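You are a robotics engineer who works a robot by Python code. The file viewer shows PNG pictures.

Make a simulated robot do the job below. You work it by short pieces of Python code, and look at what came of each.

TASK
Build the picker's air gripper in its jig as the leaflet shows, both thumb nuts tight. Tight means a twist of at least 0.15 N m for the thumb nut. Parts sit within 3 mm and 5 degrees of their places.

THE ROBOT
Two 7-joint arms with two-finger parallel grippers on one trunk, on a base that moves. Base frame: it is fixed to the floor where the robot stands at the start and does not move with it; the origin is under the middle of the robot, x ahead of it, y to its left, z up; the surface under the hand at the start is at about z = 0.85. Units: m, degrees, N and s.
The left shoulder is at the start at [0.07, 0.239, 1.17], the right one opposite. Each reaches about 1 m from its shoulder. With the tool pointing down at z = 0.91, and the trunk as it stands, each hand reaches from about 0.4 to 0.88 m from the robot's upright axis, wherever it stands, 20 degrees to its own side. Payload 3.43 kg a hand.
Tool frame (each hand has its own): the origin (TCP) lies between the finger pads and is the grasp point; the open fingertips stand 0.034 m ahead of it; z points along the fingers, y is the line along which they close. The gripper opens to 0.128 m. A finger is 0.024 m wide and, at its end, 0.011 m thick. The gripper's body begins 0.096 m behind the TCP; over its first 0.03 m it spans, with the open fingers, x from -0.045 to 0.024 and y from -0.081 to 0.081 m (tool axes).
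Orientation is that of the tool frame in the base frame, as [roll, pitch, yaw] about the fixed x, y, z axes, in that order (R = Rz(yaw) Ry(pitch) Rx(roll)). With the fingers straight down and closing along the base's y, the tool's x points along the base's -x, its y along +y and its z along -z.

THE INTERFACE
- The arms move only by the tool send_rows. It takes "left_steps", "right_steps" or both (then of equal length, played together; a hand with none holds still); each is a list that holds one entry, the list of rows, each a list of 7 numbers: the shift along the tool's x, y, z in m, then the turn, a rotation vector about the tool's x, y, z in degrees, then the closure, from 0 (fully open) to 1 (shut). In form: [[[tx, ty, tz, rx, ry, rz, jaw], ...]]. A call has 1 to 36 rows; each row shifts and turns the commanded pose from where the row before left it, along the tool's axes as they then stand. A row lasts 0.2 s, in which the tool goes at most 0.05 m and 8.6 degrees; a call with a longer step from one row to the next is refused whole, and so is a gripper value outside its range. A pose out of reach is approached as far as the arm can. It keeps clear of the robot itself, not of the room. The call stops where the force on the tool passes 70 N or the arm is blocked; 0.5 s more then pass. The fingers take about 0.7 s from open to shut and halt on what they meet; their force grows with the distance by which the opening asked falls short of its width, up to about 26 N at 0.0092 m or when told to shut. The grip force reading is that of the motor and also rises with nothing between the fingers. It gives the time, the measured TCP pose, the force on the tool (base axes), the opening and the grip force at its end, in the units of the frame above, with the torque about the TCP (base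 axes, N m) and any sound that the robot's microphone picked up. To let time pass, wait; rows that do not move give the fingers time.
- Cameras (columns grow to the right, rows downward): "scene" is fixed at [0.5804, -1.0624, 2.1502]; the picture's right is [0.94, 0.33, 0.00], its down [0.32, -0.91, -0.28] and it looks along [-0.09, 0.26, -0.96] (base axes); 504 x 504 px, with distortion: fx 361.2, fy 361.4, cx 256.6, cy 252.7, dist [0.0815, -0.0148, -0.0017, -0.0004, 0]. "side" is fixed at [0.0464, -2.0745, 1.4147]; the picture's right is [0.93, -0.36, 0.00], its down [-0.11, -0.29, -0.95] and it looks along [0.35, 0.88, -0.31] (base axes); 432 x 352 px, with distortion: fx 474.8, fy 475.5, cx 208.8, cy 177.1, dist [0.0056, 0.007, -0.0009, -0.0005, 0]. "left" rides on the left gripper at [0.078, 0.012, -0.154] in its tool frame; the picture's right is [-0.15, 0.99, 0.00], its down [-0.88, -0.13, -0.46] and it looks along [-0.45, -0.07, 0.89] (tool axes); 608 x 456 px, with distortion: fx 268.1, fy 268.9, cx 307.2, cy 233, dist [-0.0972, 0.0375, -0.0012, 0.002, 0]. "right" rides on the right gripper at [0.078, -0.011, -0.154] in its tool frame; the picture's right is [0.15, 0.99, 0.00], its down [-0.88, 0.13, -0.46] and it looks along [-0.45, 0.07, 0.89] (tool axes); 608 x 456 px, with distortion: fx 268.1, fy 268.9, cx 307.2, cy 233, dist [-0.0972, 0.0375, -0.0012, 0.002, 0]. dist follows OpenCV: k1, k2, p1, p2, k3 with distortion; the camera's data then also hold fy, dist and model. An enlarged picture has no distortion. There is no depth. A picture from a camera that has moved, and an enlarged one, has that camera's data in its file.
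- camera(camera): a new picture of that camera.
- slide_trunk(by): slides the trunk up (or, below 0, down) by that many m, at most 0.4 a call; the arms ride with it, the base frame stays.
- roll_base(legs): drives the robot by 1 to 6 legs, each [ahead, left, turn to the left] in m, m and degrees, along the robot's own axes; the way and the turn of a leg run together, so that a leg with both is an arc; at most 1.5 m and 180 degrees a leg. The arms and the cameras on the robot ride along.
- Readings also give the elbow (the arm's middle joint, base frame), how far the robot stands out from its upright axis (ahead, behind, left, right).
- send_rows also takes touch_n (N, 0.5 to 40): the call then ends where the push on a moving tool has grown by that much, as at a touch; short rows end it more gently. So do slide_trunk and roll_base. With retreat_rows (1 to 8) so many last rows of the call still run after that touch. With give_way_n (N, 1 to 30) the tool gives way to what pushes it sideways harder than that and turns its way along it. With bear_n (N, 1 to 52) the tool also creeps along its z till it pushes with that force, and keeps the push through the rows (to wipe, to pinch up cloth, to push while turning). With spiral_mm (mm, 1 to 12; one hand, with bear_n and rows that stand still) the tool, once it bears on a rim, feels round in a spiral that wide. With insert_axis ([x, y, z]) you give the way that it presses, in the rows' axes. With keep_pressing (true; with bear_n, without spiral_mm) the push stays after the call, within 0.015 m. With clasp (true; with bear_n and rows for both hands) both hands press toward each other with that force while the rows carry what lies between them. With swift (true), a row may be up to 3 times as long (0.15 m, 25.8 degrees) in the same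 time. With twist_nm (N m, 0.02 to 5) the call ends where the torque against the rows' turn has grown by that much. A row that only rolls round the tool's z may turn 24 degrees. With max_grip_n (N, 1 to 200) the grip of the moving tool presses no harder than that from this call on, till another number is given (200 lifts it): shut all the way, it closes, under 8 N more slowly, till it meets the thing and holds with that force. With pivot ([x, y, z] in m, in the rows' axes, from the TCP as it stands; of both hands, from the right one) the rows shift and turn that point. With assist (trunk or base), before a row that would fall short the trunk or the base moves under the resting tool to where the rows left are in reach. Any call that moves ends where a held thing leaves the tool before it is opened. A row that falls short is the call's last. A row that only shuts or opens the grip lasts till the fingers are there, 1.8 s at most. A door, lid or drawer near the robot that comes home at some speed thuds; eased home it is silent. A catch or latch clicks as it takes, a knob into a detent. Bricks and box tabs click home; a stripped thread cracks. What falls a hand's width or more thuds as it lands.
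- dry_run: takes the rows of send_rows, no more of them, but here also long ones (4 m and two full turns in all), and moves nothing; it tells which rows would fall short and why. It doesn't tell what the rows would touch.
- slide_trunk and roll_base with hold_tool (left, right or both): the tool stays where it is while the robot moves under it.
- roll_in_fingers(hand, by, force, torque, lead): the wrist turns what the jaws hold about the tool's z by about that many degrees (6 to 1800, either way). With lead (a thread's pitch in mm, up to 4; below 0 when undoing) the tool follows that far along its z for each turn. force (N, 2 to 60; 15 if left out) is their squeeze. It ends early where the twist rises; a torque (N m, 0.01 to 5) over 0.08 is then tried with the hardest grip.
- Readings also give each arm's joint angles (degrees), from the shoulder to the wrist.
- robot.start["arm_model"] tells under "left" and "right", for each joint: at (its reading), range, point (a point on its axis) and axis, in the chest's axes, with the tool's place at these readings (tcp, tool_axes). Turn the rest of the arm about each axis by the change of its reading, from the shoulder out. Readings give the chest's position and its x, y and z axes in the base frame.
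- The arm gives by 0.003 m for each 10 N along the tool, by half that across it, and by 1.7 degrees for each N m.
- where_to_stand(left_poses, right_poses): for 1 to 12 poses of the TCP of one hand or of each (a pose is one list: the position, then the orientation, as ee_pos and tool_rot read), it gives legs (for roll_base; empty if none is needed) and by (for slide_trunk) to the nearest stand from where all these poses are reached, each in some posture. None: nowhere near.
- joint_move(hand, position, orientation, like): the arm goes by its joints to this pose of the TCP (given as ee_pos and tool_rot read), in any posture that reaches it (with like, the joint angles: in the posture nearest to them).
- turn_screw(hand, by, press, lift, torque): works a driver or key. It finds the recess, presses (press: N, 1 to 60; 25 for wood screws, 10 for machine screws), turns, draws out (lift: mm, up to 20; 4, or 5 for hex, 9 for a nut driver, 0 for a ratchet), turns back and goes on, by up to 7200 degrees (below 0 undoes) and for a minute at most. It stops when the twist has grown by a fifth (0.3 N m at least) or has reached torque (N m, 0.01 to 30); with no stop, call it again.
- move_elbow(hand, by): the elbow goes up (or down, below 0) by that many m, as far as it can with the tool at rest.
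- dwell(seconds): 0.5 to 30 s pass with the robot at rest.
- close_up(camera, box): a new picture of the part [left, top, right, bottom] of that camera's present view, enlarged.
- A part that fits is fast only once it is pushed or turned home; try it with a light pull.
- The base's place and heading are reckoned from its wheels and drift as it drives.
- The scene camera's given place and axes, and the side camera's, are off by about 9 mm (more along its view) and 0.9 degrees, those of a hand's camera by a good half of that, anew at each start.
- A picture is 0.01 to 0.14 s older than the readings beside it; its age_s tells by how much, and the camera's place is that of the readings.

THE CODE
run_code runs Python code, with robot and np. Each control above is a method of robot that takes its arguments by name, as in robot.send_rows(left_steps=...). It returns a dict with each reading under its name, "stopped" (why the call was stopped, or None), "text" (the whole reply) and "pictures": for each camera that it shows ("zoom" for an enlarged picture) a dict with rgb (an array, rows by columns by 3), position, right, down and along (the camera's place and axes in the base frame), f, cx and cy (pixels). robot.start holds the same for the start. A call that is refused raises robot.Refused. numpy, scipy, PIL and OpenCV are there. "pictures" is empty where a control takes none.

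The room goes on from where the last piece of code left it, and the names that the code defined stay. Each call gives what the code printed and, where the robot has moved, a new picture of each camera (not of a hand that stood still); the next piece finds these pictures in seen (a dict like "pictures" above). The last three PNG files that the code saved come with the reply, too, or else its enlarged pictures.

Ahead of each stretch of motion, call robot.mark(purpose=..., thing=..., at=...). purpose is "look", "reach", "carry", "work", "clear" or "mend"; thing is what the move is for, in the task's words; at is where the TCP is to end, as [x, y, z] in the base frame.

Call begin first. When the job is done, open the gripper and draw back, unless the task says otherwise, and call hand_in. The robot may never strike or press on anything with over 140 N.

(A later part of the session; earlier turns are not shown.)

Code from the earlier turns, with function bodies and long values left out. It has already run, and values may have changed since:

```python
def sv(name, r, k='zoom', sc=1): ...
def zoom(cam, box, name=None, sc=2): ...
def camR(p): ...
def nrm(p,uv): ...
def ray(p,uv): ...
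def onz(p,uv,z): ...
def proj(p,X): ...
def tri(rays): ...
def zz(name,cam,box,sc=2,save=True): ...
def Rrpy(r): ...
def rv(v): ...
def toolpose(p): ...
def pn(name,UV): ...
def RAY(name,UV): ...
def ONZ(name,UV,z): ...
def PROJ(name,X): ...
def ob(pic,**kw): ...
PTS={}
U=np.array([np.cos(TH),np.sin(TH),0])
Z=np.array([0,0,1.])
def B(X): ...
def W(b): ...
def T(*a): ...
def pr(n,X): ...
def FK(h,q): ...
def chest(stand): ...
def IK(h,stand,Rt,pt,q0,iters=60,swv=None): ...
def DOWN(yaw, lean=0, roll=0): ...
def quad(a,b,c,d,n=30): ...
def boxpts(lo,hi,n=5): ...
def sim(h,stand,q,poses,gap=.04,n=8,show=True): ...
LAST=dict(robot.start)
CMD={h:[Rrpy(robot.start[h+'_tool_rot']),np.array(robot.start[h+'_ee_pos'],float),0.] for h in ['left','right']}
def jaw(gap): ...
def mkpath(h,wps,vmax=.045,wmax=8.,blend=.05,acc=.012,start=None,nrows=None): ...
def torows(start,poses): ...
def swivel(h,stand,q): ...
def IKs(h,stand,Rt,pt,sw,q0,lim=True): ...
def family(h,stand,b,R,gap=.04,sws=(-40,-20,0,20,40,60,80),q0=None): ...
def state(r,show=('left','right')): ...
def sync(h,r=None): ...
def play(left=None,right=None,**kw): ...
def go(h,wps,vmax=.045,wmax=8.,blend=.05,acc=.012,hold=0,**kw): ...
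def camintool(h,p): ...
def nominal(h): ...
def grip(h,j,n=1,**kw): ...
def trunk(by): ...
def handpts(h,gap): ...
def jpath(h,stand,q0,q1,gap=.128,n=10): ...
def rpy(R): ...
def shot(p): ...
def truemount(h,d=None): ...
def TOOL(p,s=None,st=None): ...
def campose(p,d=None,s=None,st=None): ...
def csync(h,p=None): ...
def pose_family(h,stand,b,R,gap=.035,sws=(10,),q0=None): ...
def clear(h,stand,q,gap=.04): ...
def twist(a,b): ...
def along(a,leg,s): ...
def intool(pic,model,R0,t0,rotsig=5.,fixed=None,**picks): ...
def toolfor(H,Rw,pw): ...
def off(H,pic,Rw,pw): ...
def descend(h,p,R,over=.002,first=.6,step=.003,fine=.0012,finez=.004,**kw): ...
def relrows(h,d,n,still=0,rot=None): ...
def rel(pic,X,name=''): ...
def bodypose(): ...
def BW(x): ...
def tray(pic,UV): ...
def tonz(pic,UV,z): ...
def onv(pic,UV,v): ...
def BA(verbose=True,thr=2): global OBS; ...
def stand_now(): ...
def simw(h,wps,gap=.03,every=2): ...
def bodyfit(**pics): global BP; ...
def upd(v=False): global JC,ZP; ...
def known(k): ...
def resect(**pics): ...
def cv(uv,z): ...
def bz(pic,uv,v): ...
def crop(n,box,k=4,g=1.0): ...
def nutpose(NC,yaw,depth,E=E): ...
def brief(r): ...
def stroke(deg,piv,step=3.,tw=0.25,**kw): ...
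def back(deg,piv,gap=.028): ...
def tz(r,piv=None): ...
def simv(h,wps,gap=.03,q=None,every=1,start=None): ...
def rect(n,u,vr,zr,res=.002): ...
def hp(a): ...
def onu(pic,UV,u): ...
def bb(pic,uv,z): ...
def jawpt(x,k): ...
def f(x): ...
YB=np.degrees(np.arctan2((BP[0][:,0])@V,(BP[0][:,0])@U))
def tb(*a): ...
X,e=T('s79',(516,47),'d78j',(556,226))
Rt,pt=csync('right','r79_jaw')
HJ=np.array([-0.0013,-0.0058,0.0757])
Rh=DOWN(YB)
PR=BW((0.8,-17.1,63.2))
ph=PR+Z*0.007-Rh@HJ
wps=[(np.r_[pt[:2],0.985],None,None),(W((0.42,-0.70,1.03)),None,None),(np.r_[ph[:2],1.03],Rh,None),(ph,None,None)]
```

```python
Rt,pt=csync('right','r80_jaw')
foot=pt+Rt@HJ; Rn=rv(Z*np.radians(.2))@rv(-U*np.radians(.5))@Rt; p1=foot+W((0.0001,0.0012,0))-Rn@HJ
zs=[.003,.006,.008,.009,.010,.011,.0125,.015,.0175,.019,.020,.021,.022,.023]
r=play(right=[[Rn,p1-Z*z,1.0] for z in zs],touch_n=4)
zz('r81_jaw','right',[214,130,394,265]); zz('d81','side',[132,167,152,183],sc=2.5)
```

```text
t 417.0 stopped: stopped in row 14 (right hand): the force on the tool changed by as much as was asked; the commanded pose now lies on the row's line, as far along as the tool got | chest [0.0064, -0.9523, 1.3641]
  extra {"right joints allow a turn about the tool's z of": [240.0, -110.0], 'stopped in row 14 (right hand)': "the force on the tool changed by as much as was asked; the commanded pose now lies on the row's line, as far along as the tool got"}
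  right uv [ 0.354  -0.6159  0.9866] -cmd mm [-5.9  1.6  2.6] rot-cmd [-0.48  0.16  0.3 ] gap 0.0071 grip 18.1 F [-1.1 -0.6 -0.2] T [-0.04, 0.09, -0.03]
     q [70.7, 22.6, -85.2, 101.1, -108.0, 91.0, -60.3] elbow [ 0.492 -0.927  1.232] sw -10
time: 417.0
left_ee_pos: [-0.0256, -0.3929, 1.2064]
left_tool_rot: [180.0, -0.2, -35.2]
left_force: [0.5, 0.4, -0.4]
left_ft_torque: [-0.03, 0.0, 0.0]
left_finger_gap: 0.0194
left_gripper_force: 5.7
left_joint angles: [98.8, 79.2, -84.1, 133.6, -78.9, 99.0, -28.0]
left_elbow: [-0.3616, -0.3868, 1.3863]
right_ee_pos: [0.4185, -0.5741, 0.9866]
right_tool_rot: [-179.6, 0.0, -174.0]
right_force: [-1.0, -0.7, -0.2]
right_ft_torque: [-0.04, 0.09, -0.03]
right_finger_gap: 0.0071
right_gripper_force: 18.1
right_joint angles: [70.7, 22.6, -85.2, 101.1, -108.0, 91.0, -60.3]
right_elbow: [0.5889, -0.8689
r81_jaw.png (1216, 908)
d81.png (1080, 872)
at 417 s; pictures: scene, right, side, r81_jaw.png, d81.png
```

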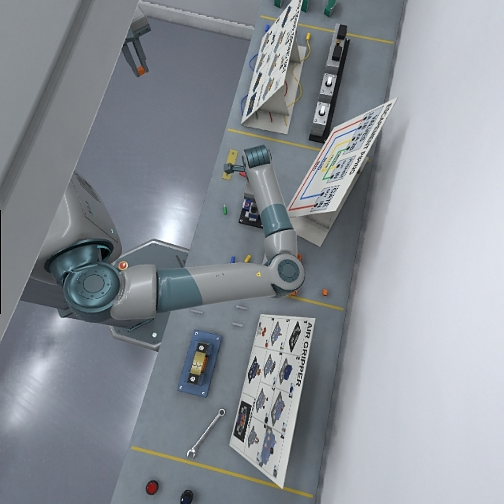

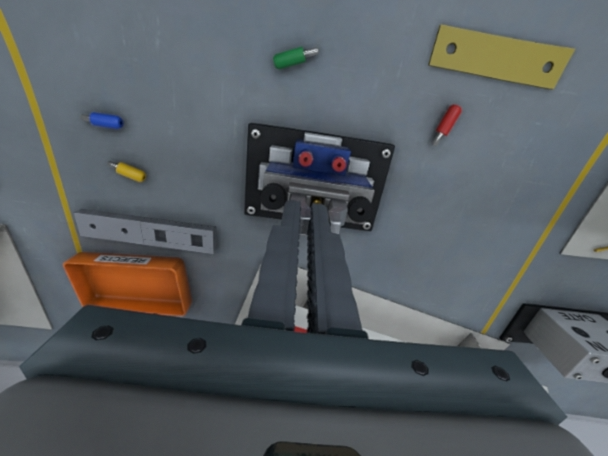

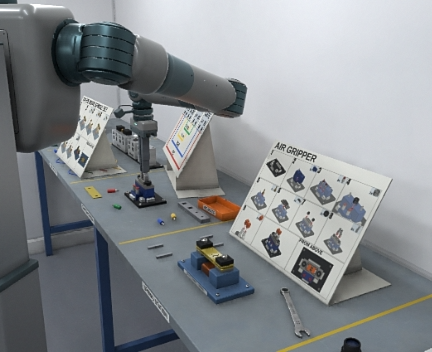

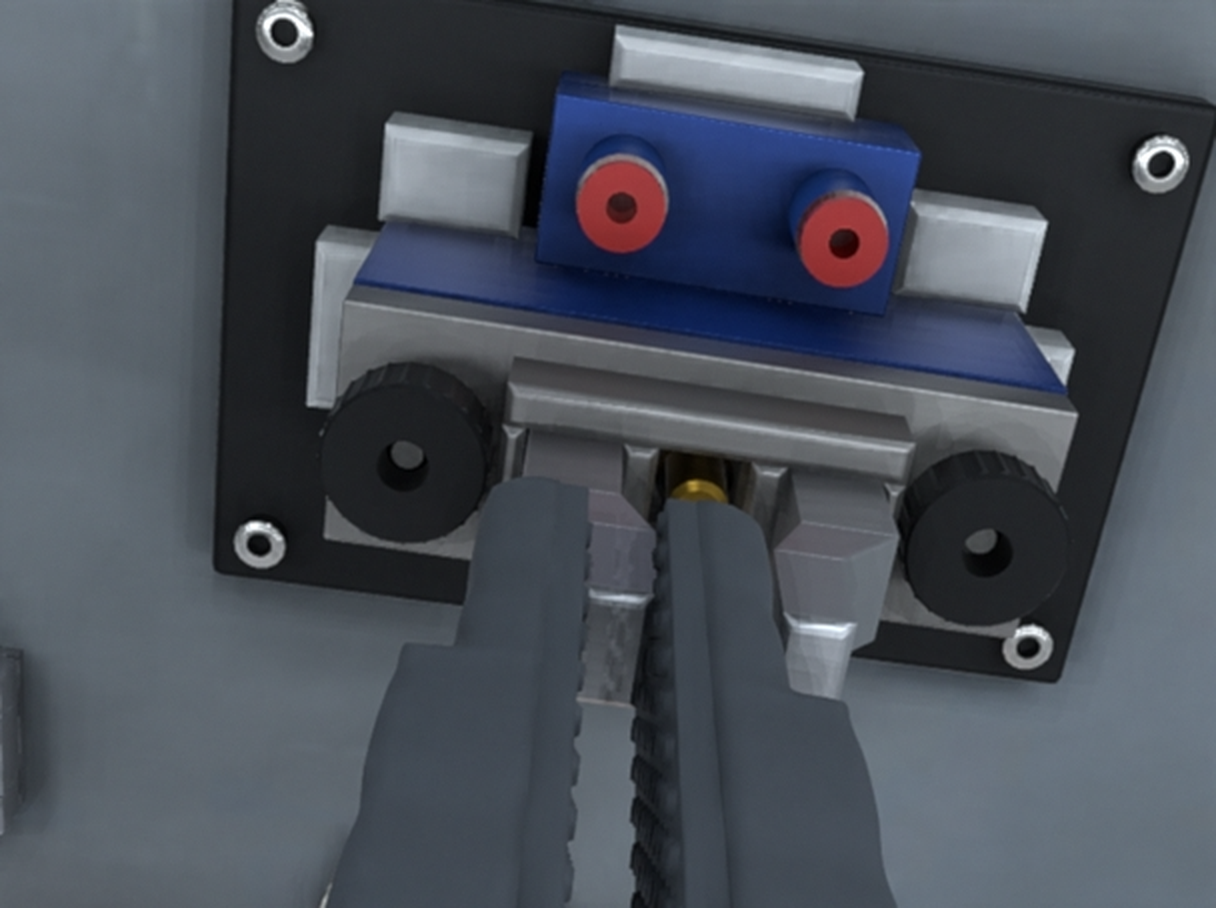

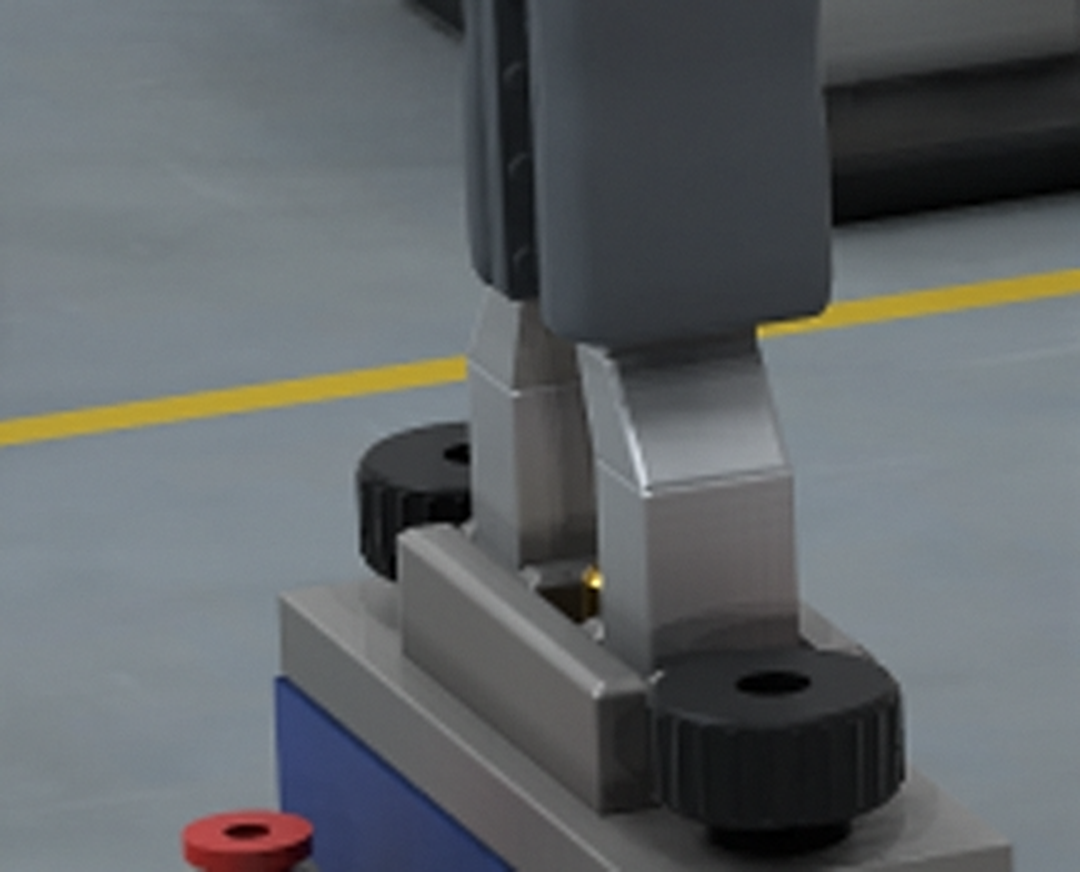

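```python
print('lev1',bz('d81',(646,493),-22.9))
for k in ['p1A','p1B','p1C','p1D']: print(k,(B(PTS[k])*1000).round(1))
zz('s81_pad','scene',[315,282,335,302])
Rt,pt=csync('right','r81_jaw'); CMD['right'][2]=1.0
P1=W((0.674,-0.8635,0.866))
wps=[(pt+Z*0.04,None,None),(W((0.42,-0.76,1.03)),None,None),(W((0.56,-0.85,1.0)),DOWN(4),None),(P1+Z*0.10,None,None),(P1+Z*0.022,None,None)]
q=simv('right',wps,every=3)
for sw in (-10,0,10,20,30):
    qq,e=IKs('right',stand_now(),DOWN(4),P1+Z*.022,sw,q); print(sw,qq.round(0),clear('right',stand_now(),qq,.03))
print(swivel('right',stand_now(),q))
```

```text
lev1 [ -5.9 -22.9  79.1]
p1A [ 666.8 -854.5  866.2]
p1B [ 680.5 -853.8  866.5]
p1C [ 681.  -873.1  866.7]
p1D [ 667.9 -873.7  866.4]
s81_pad.png (1008, 1008)
0 [ 0.36  -0.616  0.993] e0.000 [ 0.49 -0.92  1.24] {'hand-ESC': 0.097, 'upper-AG': 0.126, 'fore-AG': 0.131}
3 [ 0.378 -0.661  1.028] e0.000 [ 0.52 -0.97  1.26] {'hand-ESC': 0.096, 'upper-AG': 0.115, 'fore-AG': 0.12}
6 [ 0.439 -0.77   1.025] e0.000 [ 0.53 -1.09  1.27] {'hand-ESC': 0.092, 'upper-AG': 0.115, 'fore-AG': 0.12}
9 [ 0.545 -0.838  1.003] e0.000 [ 0.53 -1.17  1.28] {'hand-ESC': 0.086, 'hand-AG': 0.098, 'fore-AG': 0.119}
12 [ 0.659 -0.862  0.965] e0.000 [ 0.53 -1.16  1.27] {'hand-AG': 0.066, 'fore-AG': 0.069, 'hand-wall': 0.074}
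15 [ 0.674 -0.864  0.894] e0.000 [ 0.52 -1.14  1.24] {'fore-AG': 0.017, 'hand-wall': 0.059, 'wrist-wall': 0.06}
[  63.   52.  -84.   76. -103.   71. -117.] {'fore-AG': 0.013, 'hand-wall': 0.059, 'wrist-wall': 0.06}
-10 [  51.   50.  -63.   76. -112.   81. -120.] ({'fore-AG': -0.003, 'hand-wall': 0.059, 'wrist-wall': 0.06}, array([ 0.502 , -1.1469,  1.191 ]))
0 [  59.   52.  -77.   76. -105.   74. -118.] ({'fore-AG': 0.008, 'hand-wall': 0.059, 'wrist-wall': 0.06}, array([ 0.5156, -1.145 ,  1.2242]))
10 [  68.   52.  -93.   76.  -99.   67. -116.] ({'fore-AG': 0.02, 'hand-wall': 0.059, 'wrist-wall': 0.06}, array([ 0.5269, -1.1373,  1.2574]))
20 [  77.   51. -108.   76.  -92.   61. -116.] ({'fore-AG': 0.033, 'hand-wall': 0.059, 'wrist-wall': 0.06}, array([ 0.5357, -1.124 ,  1.2896]))
30 [  84.   49. -122.   76.  -84.   54. -116.] ({'fore-AG': 0.046, 'hand-wall': 0.059, 'wrist-wall': 0.06}, array([ 0.5416, -1.1054,  1.3198]))
4.087709170587572
at 417 s; pictures: s81_pad.png
```

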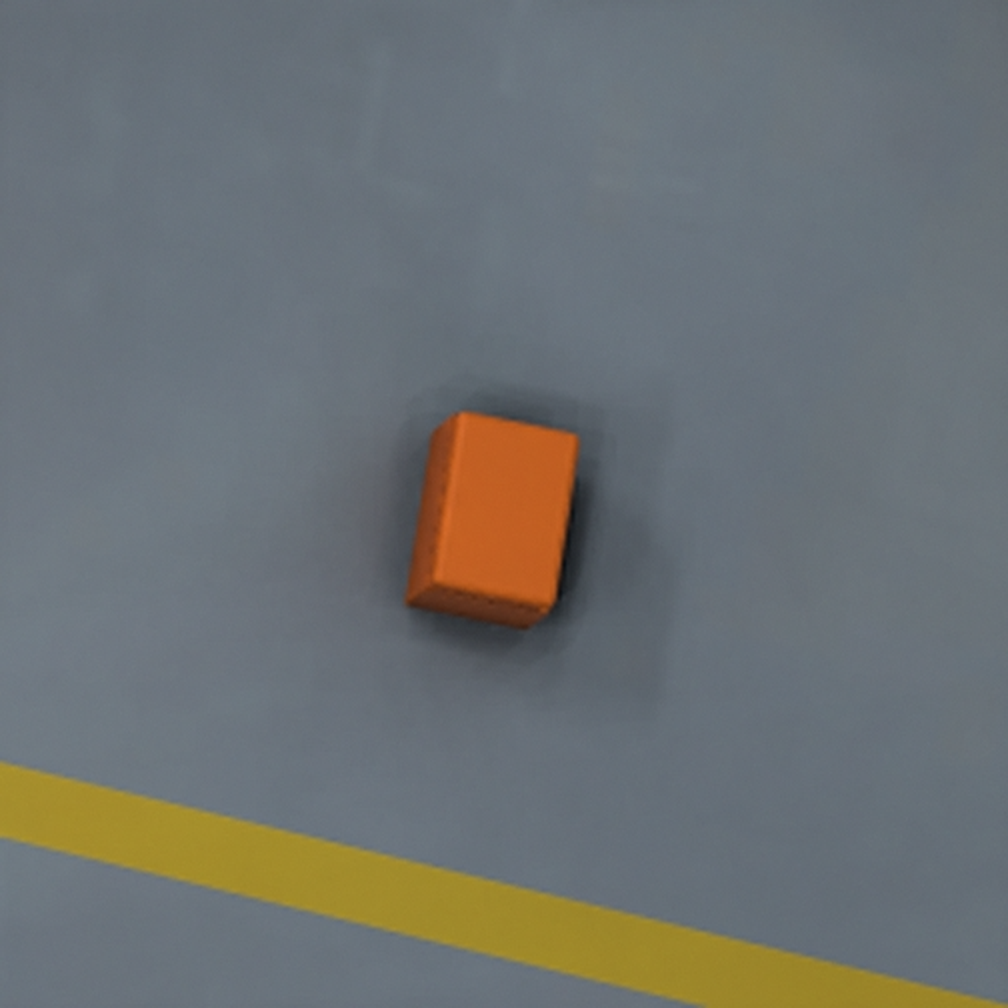

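```python
robot.mark(purpose='clear',thing='second jaw',at=[float(x) for x in pt+Z*0.04])
r=grip('right',jaw(.0112))
robot.mark(purpose='reach',thing='orange pad',at=[float(x) for x in P1+Z*0.022])
wps=[(pt+Z*0.022,None,None),(pt+Z*0.048,None,None),(W((0.42,-0.76,1.03)),None,jaw(.03)),(W((0.56,-0.85,1.0)),DOWN(3),None),(P1+Z*0.11,None,None),(P1+Z*0.075,None,None)]
r=go('right',wps,blend=.03,acc=.008,hold=1)
print(clear('right',stand_now(),np.array(LAST['right_joint angles'])))
zz('r82_pad','right',[240,130,360,220]); zz('d82j','side',[132,164,152,180],sc=2.5); zz('s82','scene',[240,188,270,218])
```

```text
t 417.8 stopped: None | chest [0.0065, -0.9521, 1.3642]
  extra {"right joints allow a turn about the tool's z of": [240.0, -110.0]}
  right uv [ 0.3542 -0.616   0.987 ] -cmd mm [-5.3  0.4 -0.2] rot-cmd [-0.04  0.07  0.17] gap 0.0112 grip 0.1 F [-0.2 -0.8 -0.4] T [0.04, -0.01, 0.0]
     q [70.8, 22.6, -85.2, 101.1, -107.9, 91.0, -60.3] elbow [ 0.492 -0.927  1.232] sw -10
t 421.9 stopped: None | chest [0.0076, -0.9547, 1.3648]
  extra {"right joints allow a turn about the tool's z of": [290.0, -60.0]}
  right uv [ 0.6679 -0.8634  0.9404] -cmd mm [-6.1  0.1 -0.6] rot-cmd [ 0.09  0.11 -0.1 ] gap 0.0299 grip 0.1 F [-0.3 -0.4 -0.7] T [-0.03, 0.0, 0.0]
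     q [66.8, 54.7, -82.2, 82.2, -101.8, 76.9, -113.1] elbow [ 0.522 -1.162  1.261] sw 2
({'fore-AG': 0.054, 'hand-wall': 0.063, 'wrist-wall': 0.064}, array([ 0.5261, -1.1583,  1.2635]))
r82_pad.png (1216, 908)
d82j.png (1080, 872)
s82.png (1008, 1008)
at 422 s; pictures: scene, right, side, r82_pad.png, d82j.png, s82.png
```

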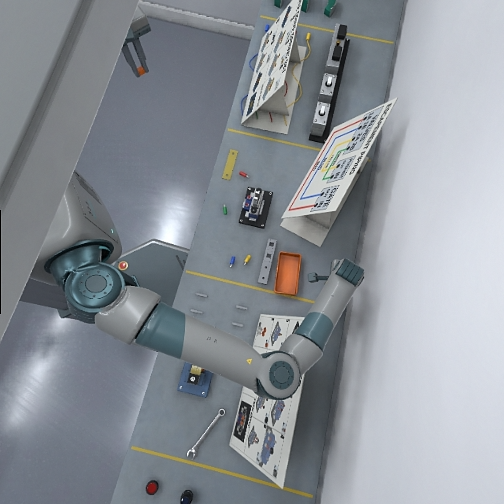

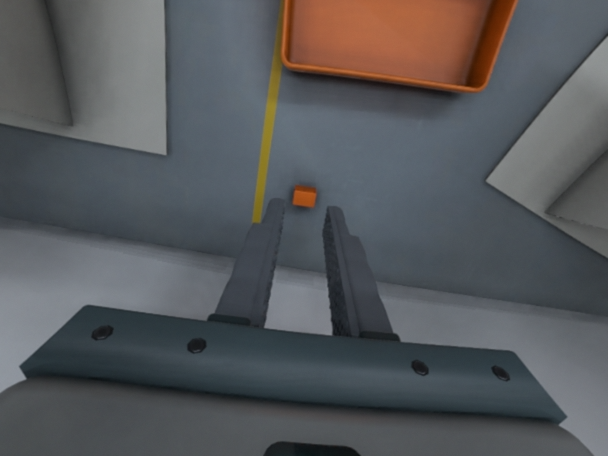

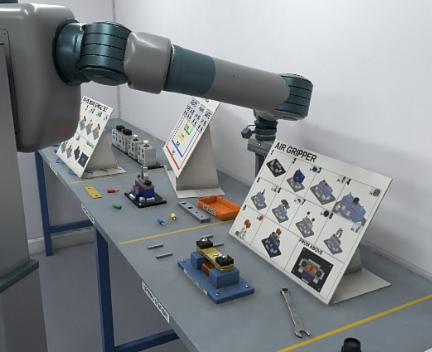

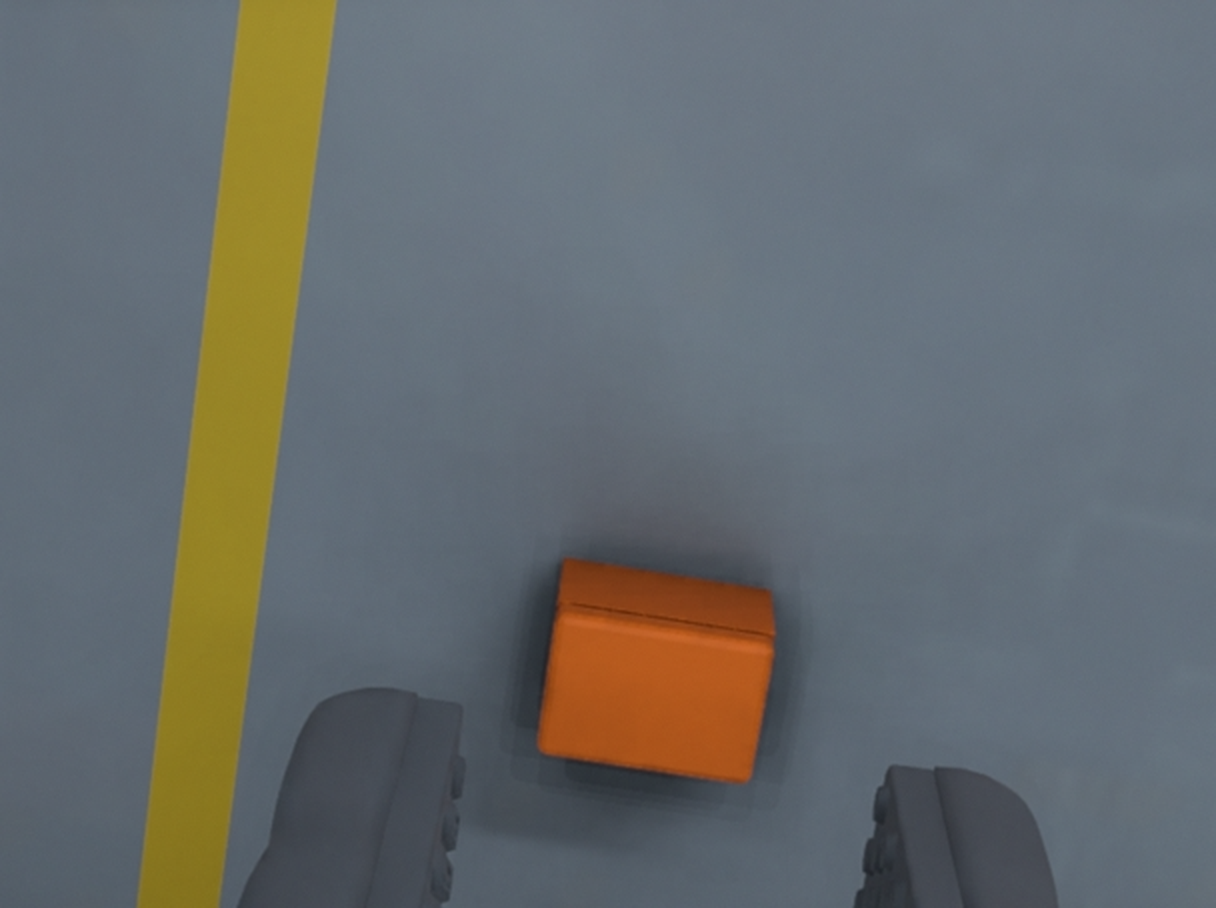

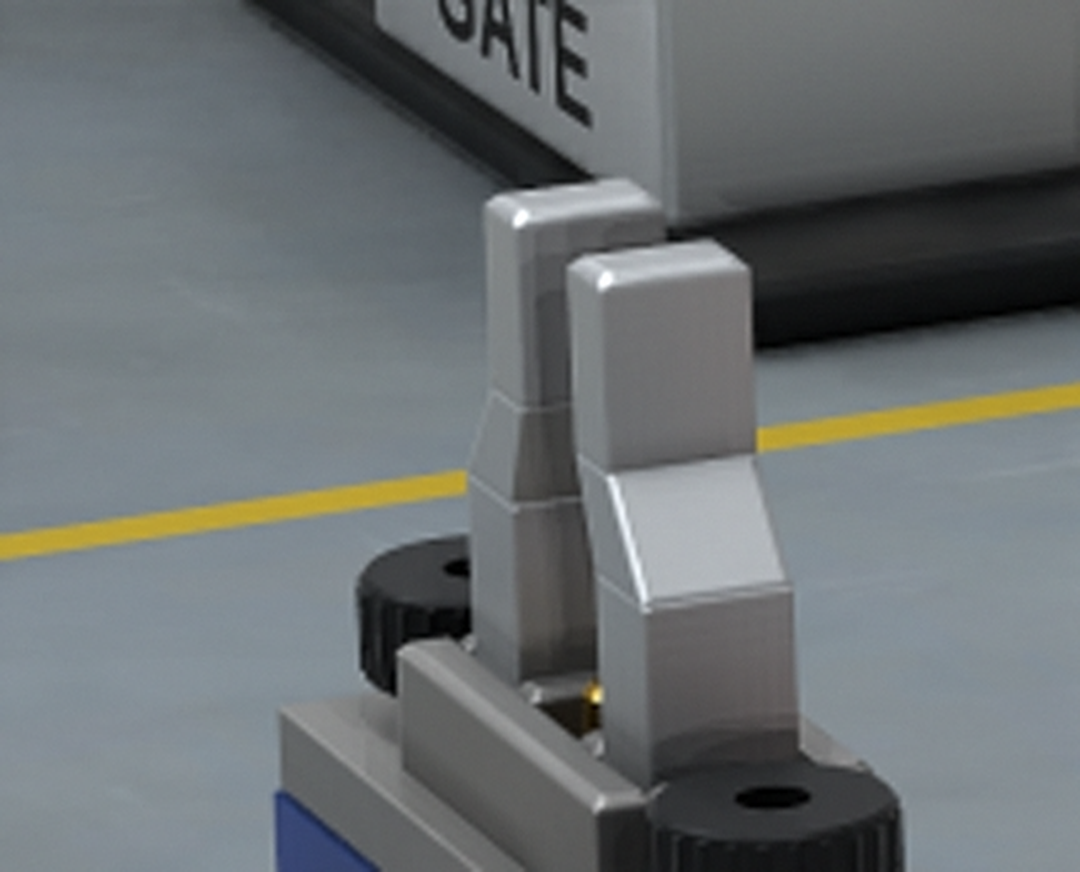

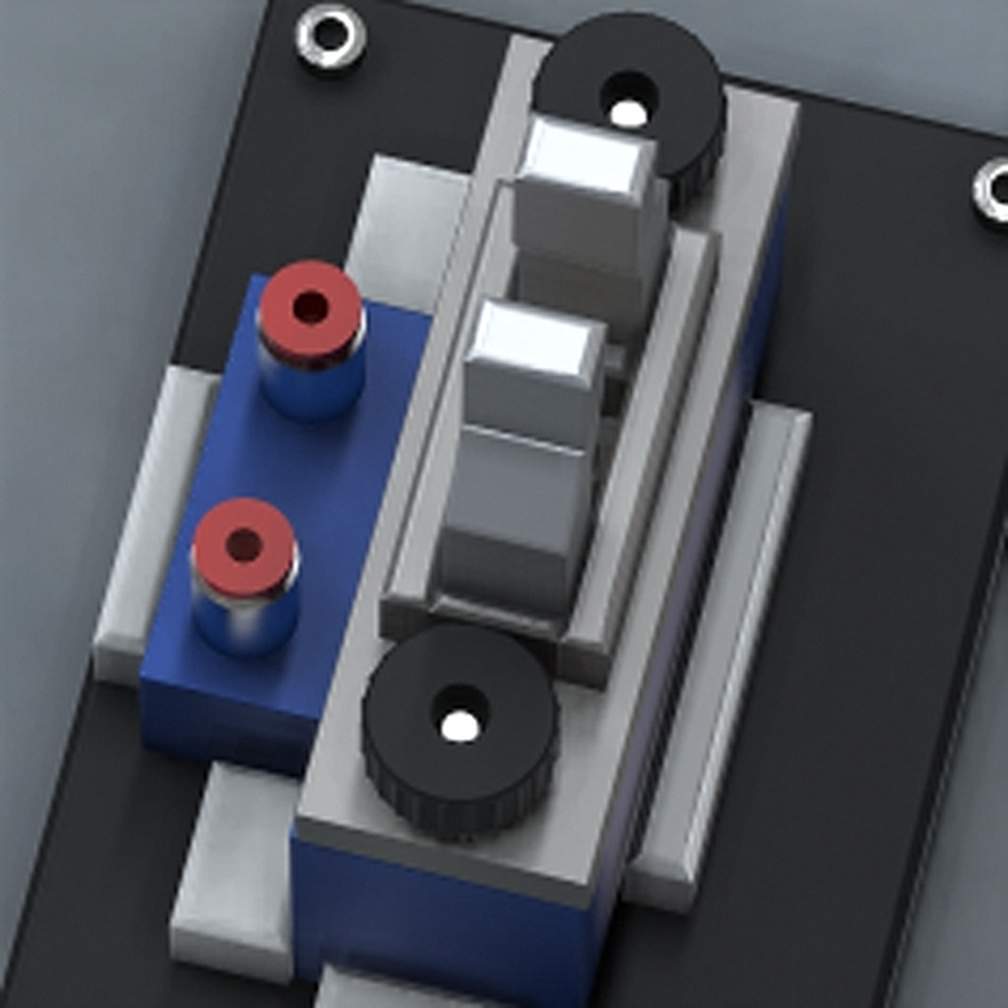

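```python
C=[ONZ('r82_pad',p,0.8657) for p in [(554,609),(775,642),(750,784),(537,752)]]
pc=np.mean(C,0); e=B((C[1]-C[0])+(C[2]-C[3]))/2; yp=np.degrees(np.arctan2(-e[0],e[1])); print(B(pc),yp,np.linalg.norm(e),np.linalg.norm(C[3]-C[0]))
Rt,pt=csync('right','r82_pad'); print(B(pt))
r=robot.move_elbow(hand='right',by=0.05); state(r,show=['right'])
pg=np.r_[pc[:2],0.8885]
r=go('right',[(pg+Z*0.02,DOWN(yp),None),(pg,None,None)],vmax=.02,acc=.006,hold=2)
print(clear('right',stand_now(),np.array(LAST['right_joint angles'])))
zz('r83_pad','right',[240,150,360,240])
```

```text
[ 0.6751 -0.8627  0.8657] 2.2734106112972743 0.019689847353924497 0.013599945639448396
[ 0.6745 -0.8625  0.9407]
t 423.1 stopped: None | chest [0.0076, -0.955, 1.3651]
  right uv [ 0.6678 -0.8637  0.9402] -cmd mm [-6.6 -1.2 -0.5] rot-cmd [-0.08 -0.05  0.13] gap 0.0299 grip 0.1 F [-0.1  0.6  0.1] T [-0.02, -0.02, 0.01]
     q [80.0, 54.3, -104.0, 82.1, -93.1, 67.2, -111.7] elbow [ 0.535 -1.148  1.31 ] sw 15
t 424.8 stopped: None | chest [0.0069, -0.9544, 1.3672]
  extra {"right joints allow a turn about the tool's z of": [280.0, -50.0]}
  right uv [ 0.6692 -0.8633  0.8886] -cmd mm [-5.9 -0.6  0.1] rot-cmd [-0.1   0.1   0.23] gap 0.0299 grip 0.1 F [-0.1  0.5  0. ] T [-0.01, -0.01, -0.02]
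     q [75.4, 51.5, -105.2, 76.8, -93.3, 61.9, -113.1] elbow [ 0.531 -1.133  1.288] sw 18
({'fore-AG': 0.035, 'hand-wall': 0.061, 'wrist-wall': 0.062}, array([ 0.5347, -1.1291,  1.2881]))
r83_pad.png (1216, 908)
at 425 s; pictures: scene, right, side, r83_pad.png
```

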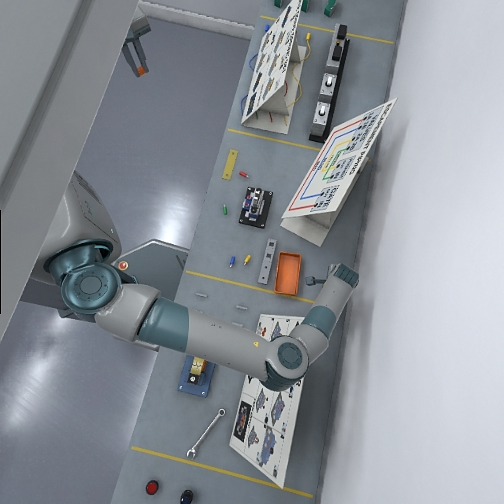

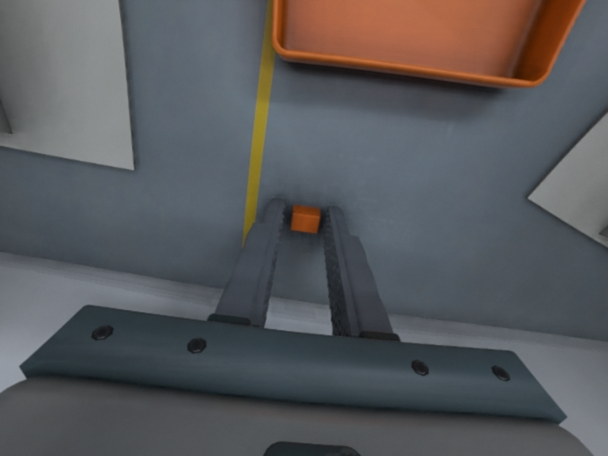

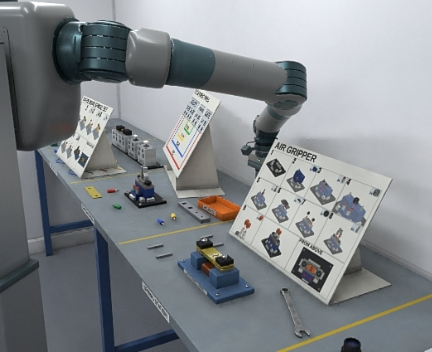

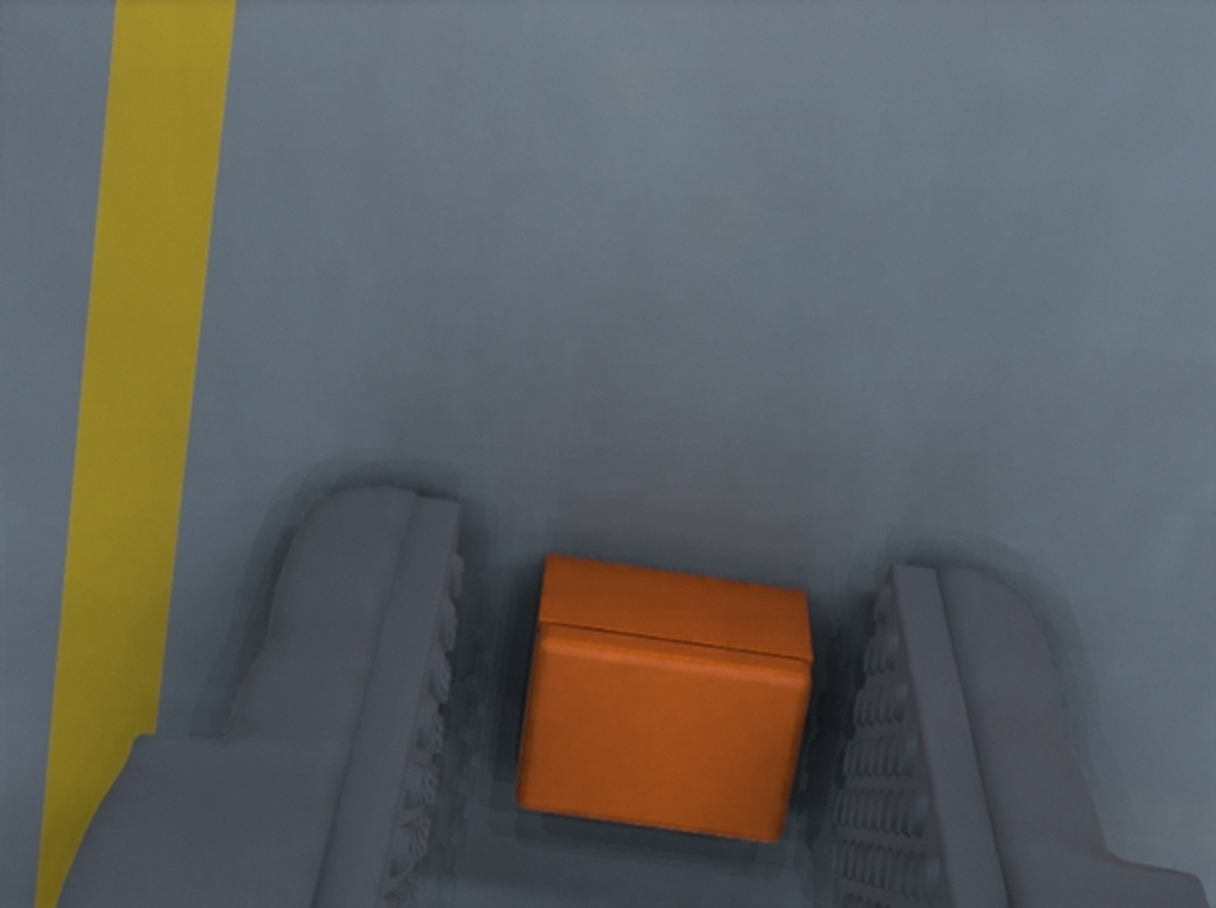

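```python
Rt,pt=TOOL('r83_pad'); print(B(pt))
for z in (.022,.023,.024):
    C=[tonz('r83_pad',p,z)*1000 for p in [(536,636),(811,672),(781,843),(517,806)]]; print(z,np.mean(C,0).round(2),np.linalg.norm(C[1]-C[0]).round(2),np.linalg.norm(C[3]-C[0]).round(2),(C[1]-C[0]).round(2))
r=grip('right',1.0,max_grip_n=6)
zz('r84_pad','right',[240,150,360,240])
```

```text
[ 0.6738 -0.8647  0.887 ]
0.022 [ 0.64  0.6  22.  ] 19.46 13.41 [ 0.15 19.46  0.  ]
0.023 [ 0.17  0.66 23.  ] 19.57 13.49 [ 0.15 19.57  0.  ]
0.024 [-0.3   0.72 24.  ] 19.68 13.57 [ 0.15 19.68  0.  ]
t 426.4 stopped: None | chest [0.0069, -0.9544, 1.3672]
  extra {"right joints allow a turn about the tool's z of": [280.0, -50.0]}
  right uv [ 0.6695 -0.8633  0.8885] -cmd mm [-5.6 -0.5  0. ] rot-cmd [-0.12  0.4   0.13] gap 0.0194 grip 5.5 F [ 0.5 -0.5  0.1] T [-0.02, 0.0, -0.02]
     q [75.4, 51.4, -105.2, 76.6, -93.2, 62.2, -113.3] elbow [ 0.531 -1.129  1.285] sw 18
r84_pad.png (1216, 908)
at 426 s; pictures: scene, right, side, r84_pad.png
```

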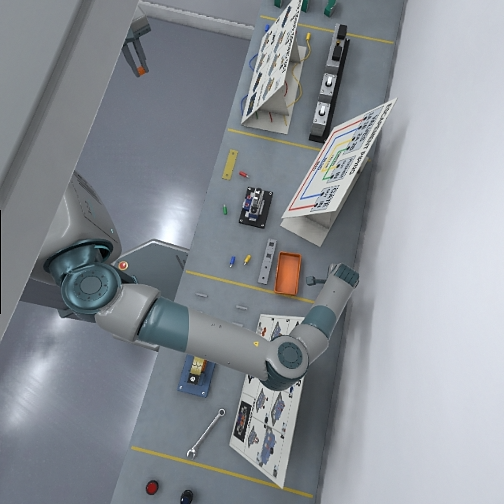

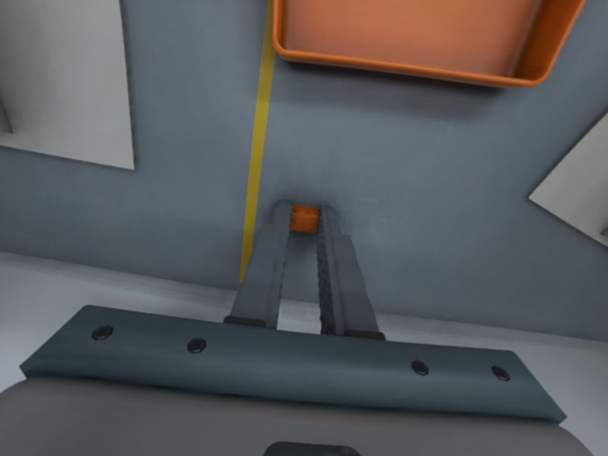

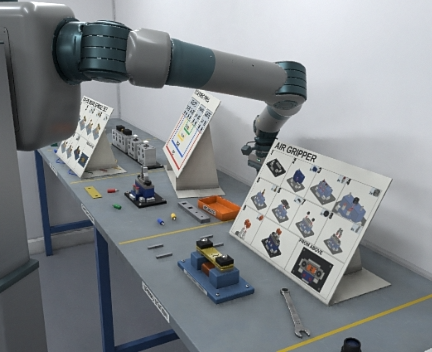

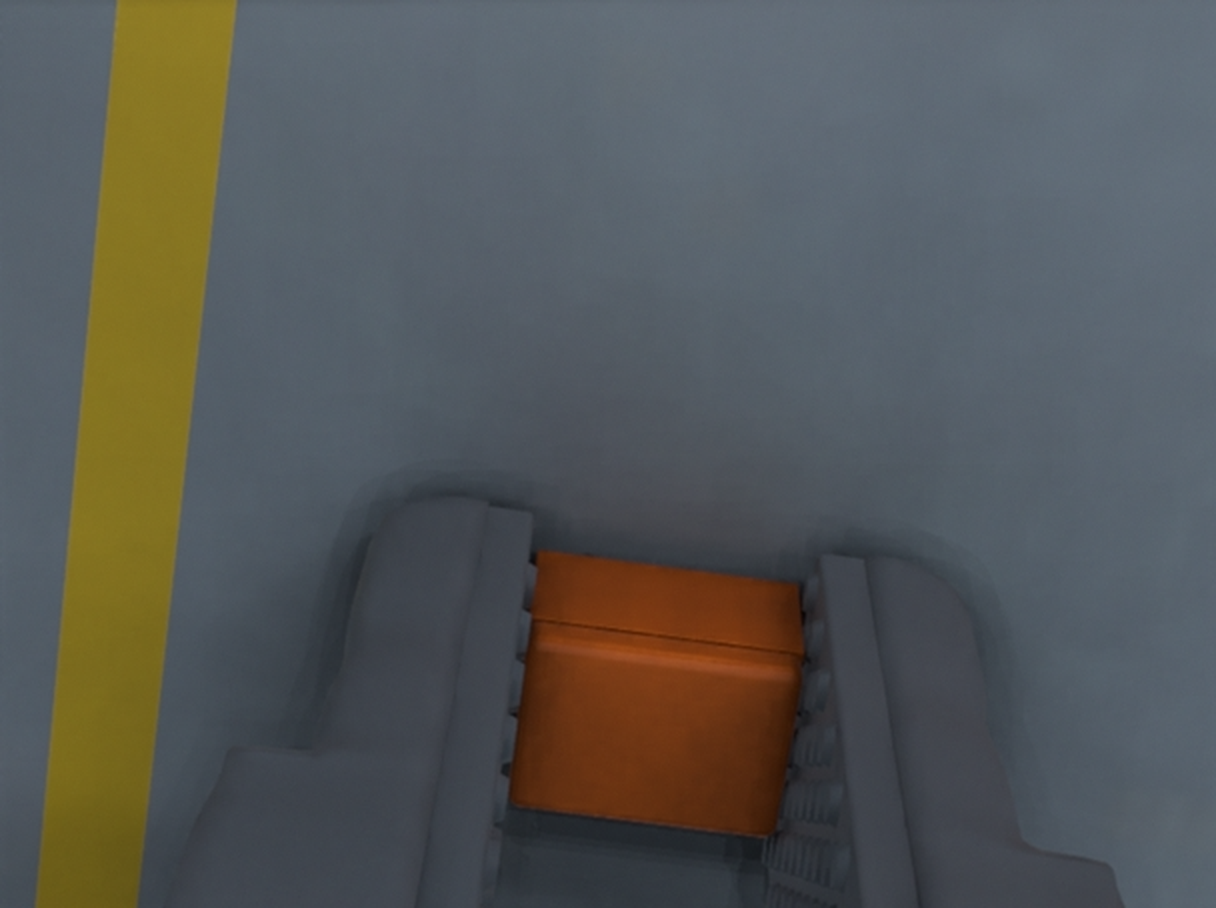

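```python
p0=CMD['right'][1].copy(); print(B(p0))
tipR=BW((1.0,-11.2,107.3)); tipL=BW((1.2,11.3,107.3)); print(B(tipR),B(tipL))
hov=tipR+Z*0.045
wps=[(p0+Z*0.085,None,1.0),(W((0.56,-0.85,1.0)),DOWN(-20),1.0),(W((0.42,-0.76,1.035)),DOWN(-65),1.0),(hov+Z*0.02+W((0,-0.03,0)),DOWN(-90+YB),1.0),(hov,None,1.0)]
print(YB)
q=simw('right',wps,gap=.02)
ps=mkpath('right',wps); print(len(ps))
r=robot.dry_run(right_steps=[torows(CMD['right'],ps)]); print(r['text'][:800])
```

```text
[ 0.6751 -0.8627  0.8885]
[ 0.3609 -0.6174  0.9674] [ 0.3613 -0.5949  0.9674]
-0.46125391723785675
model offset [-2.6 -0.3  4.9]
18 rows; worst ('fore-AG', 0.036, array([ 0.675, -0.863,  0.895])) err 0.000 end [ 82.  23. -98. 102. -99.  80.  32.] [ 0.51 -0.92  1.31] {'hand-ESC': 0.099, 'fore-ESC': 0.159, 'upper-AG': 0.177}
18
every row is in reach
at 426 s; pictures: scene, side
```

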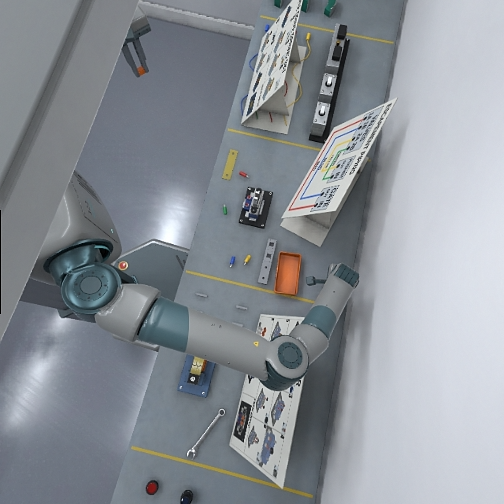

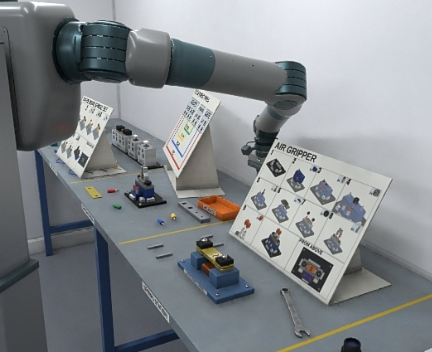

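```python
robot.mark(purpose='carry',thing='orange pad onto the right jaw tip',at=[float(x) for x in hov])
r=go('right',wps,hold=2,max_grip_n=16)
zz('r85','right',[190,45,440,232],sc=2)
zz('r85p','right',[240,150,360,240],sc=2)
zz('d85','side',[130,156,154,180],sc=2.5)
```

```text
t 430.5 stopped: None | chest [0.0067, -0.9534, 1.361]
  extra {"right joints allow a turn about the tool's z of": [140.0, -200.0]}
  right uv [ 0.3507 -0.6203  1.0139] -cmd mm [-10.3  -2.9   1.5] rot-cmd [-0.   -0.    0.56] gap 0.0191 grip 15.2 F [ 0.1  0.2 -0.4] T [-0.06, 0.03, -0.03]
     q [82.7, 23.2, -97.3, 103.8, -99.3, 81.7, 33.5] elbow [ 0.504 -0.921  1.307] sw 3
r85.png (1216, 908)
r85p.png (1216, 908)
d85.png (1080, 872)
at 431 s; pictures: scene, right, side, r85.png, r85p.png, d85.png
```

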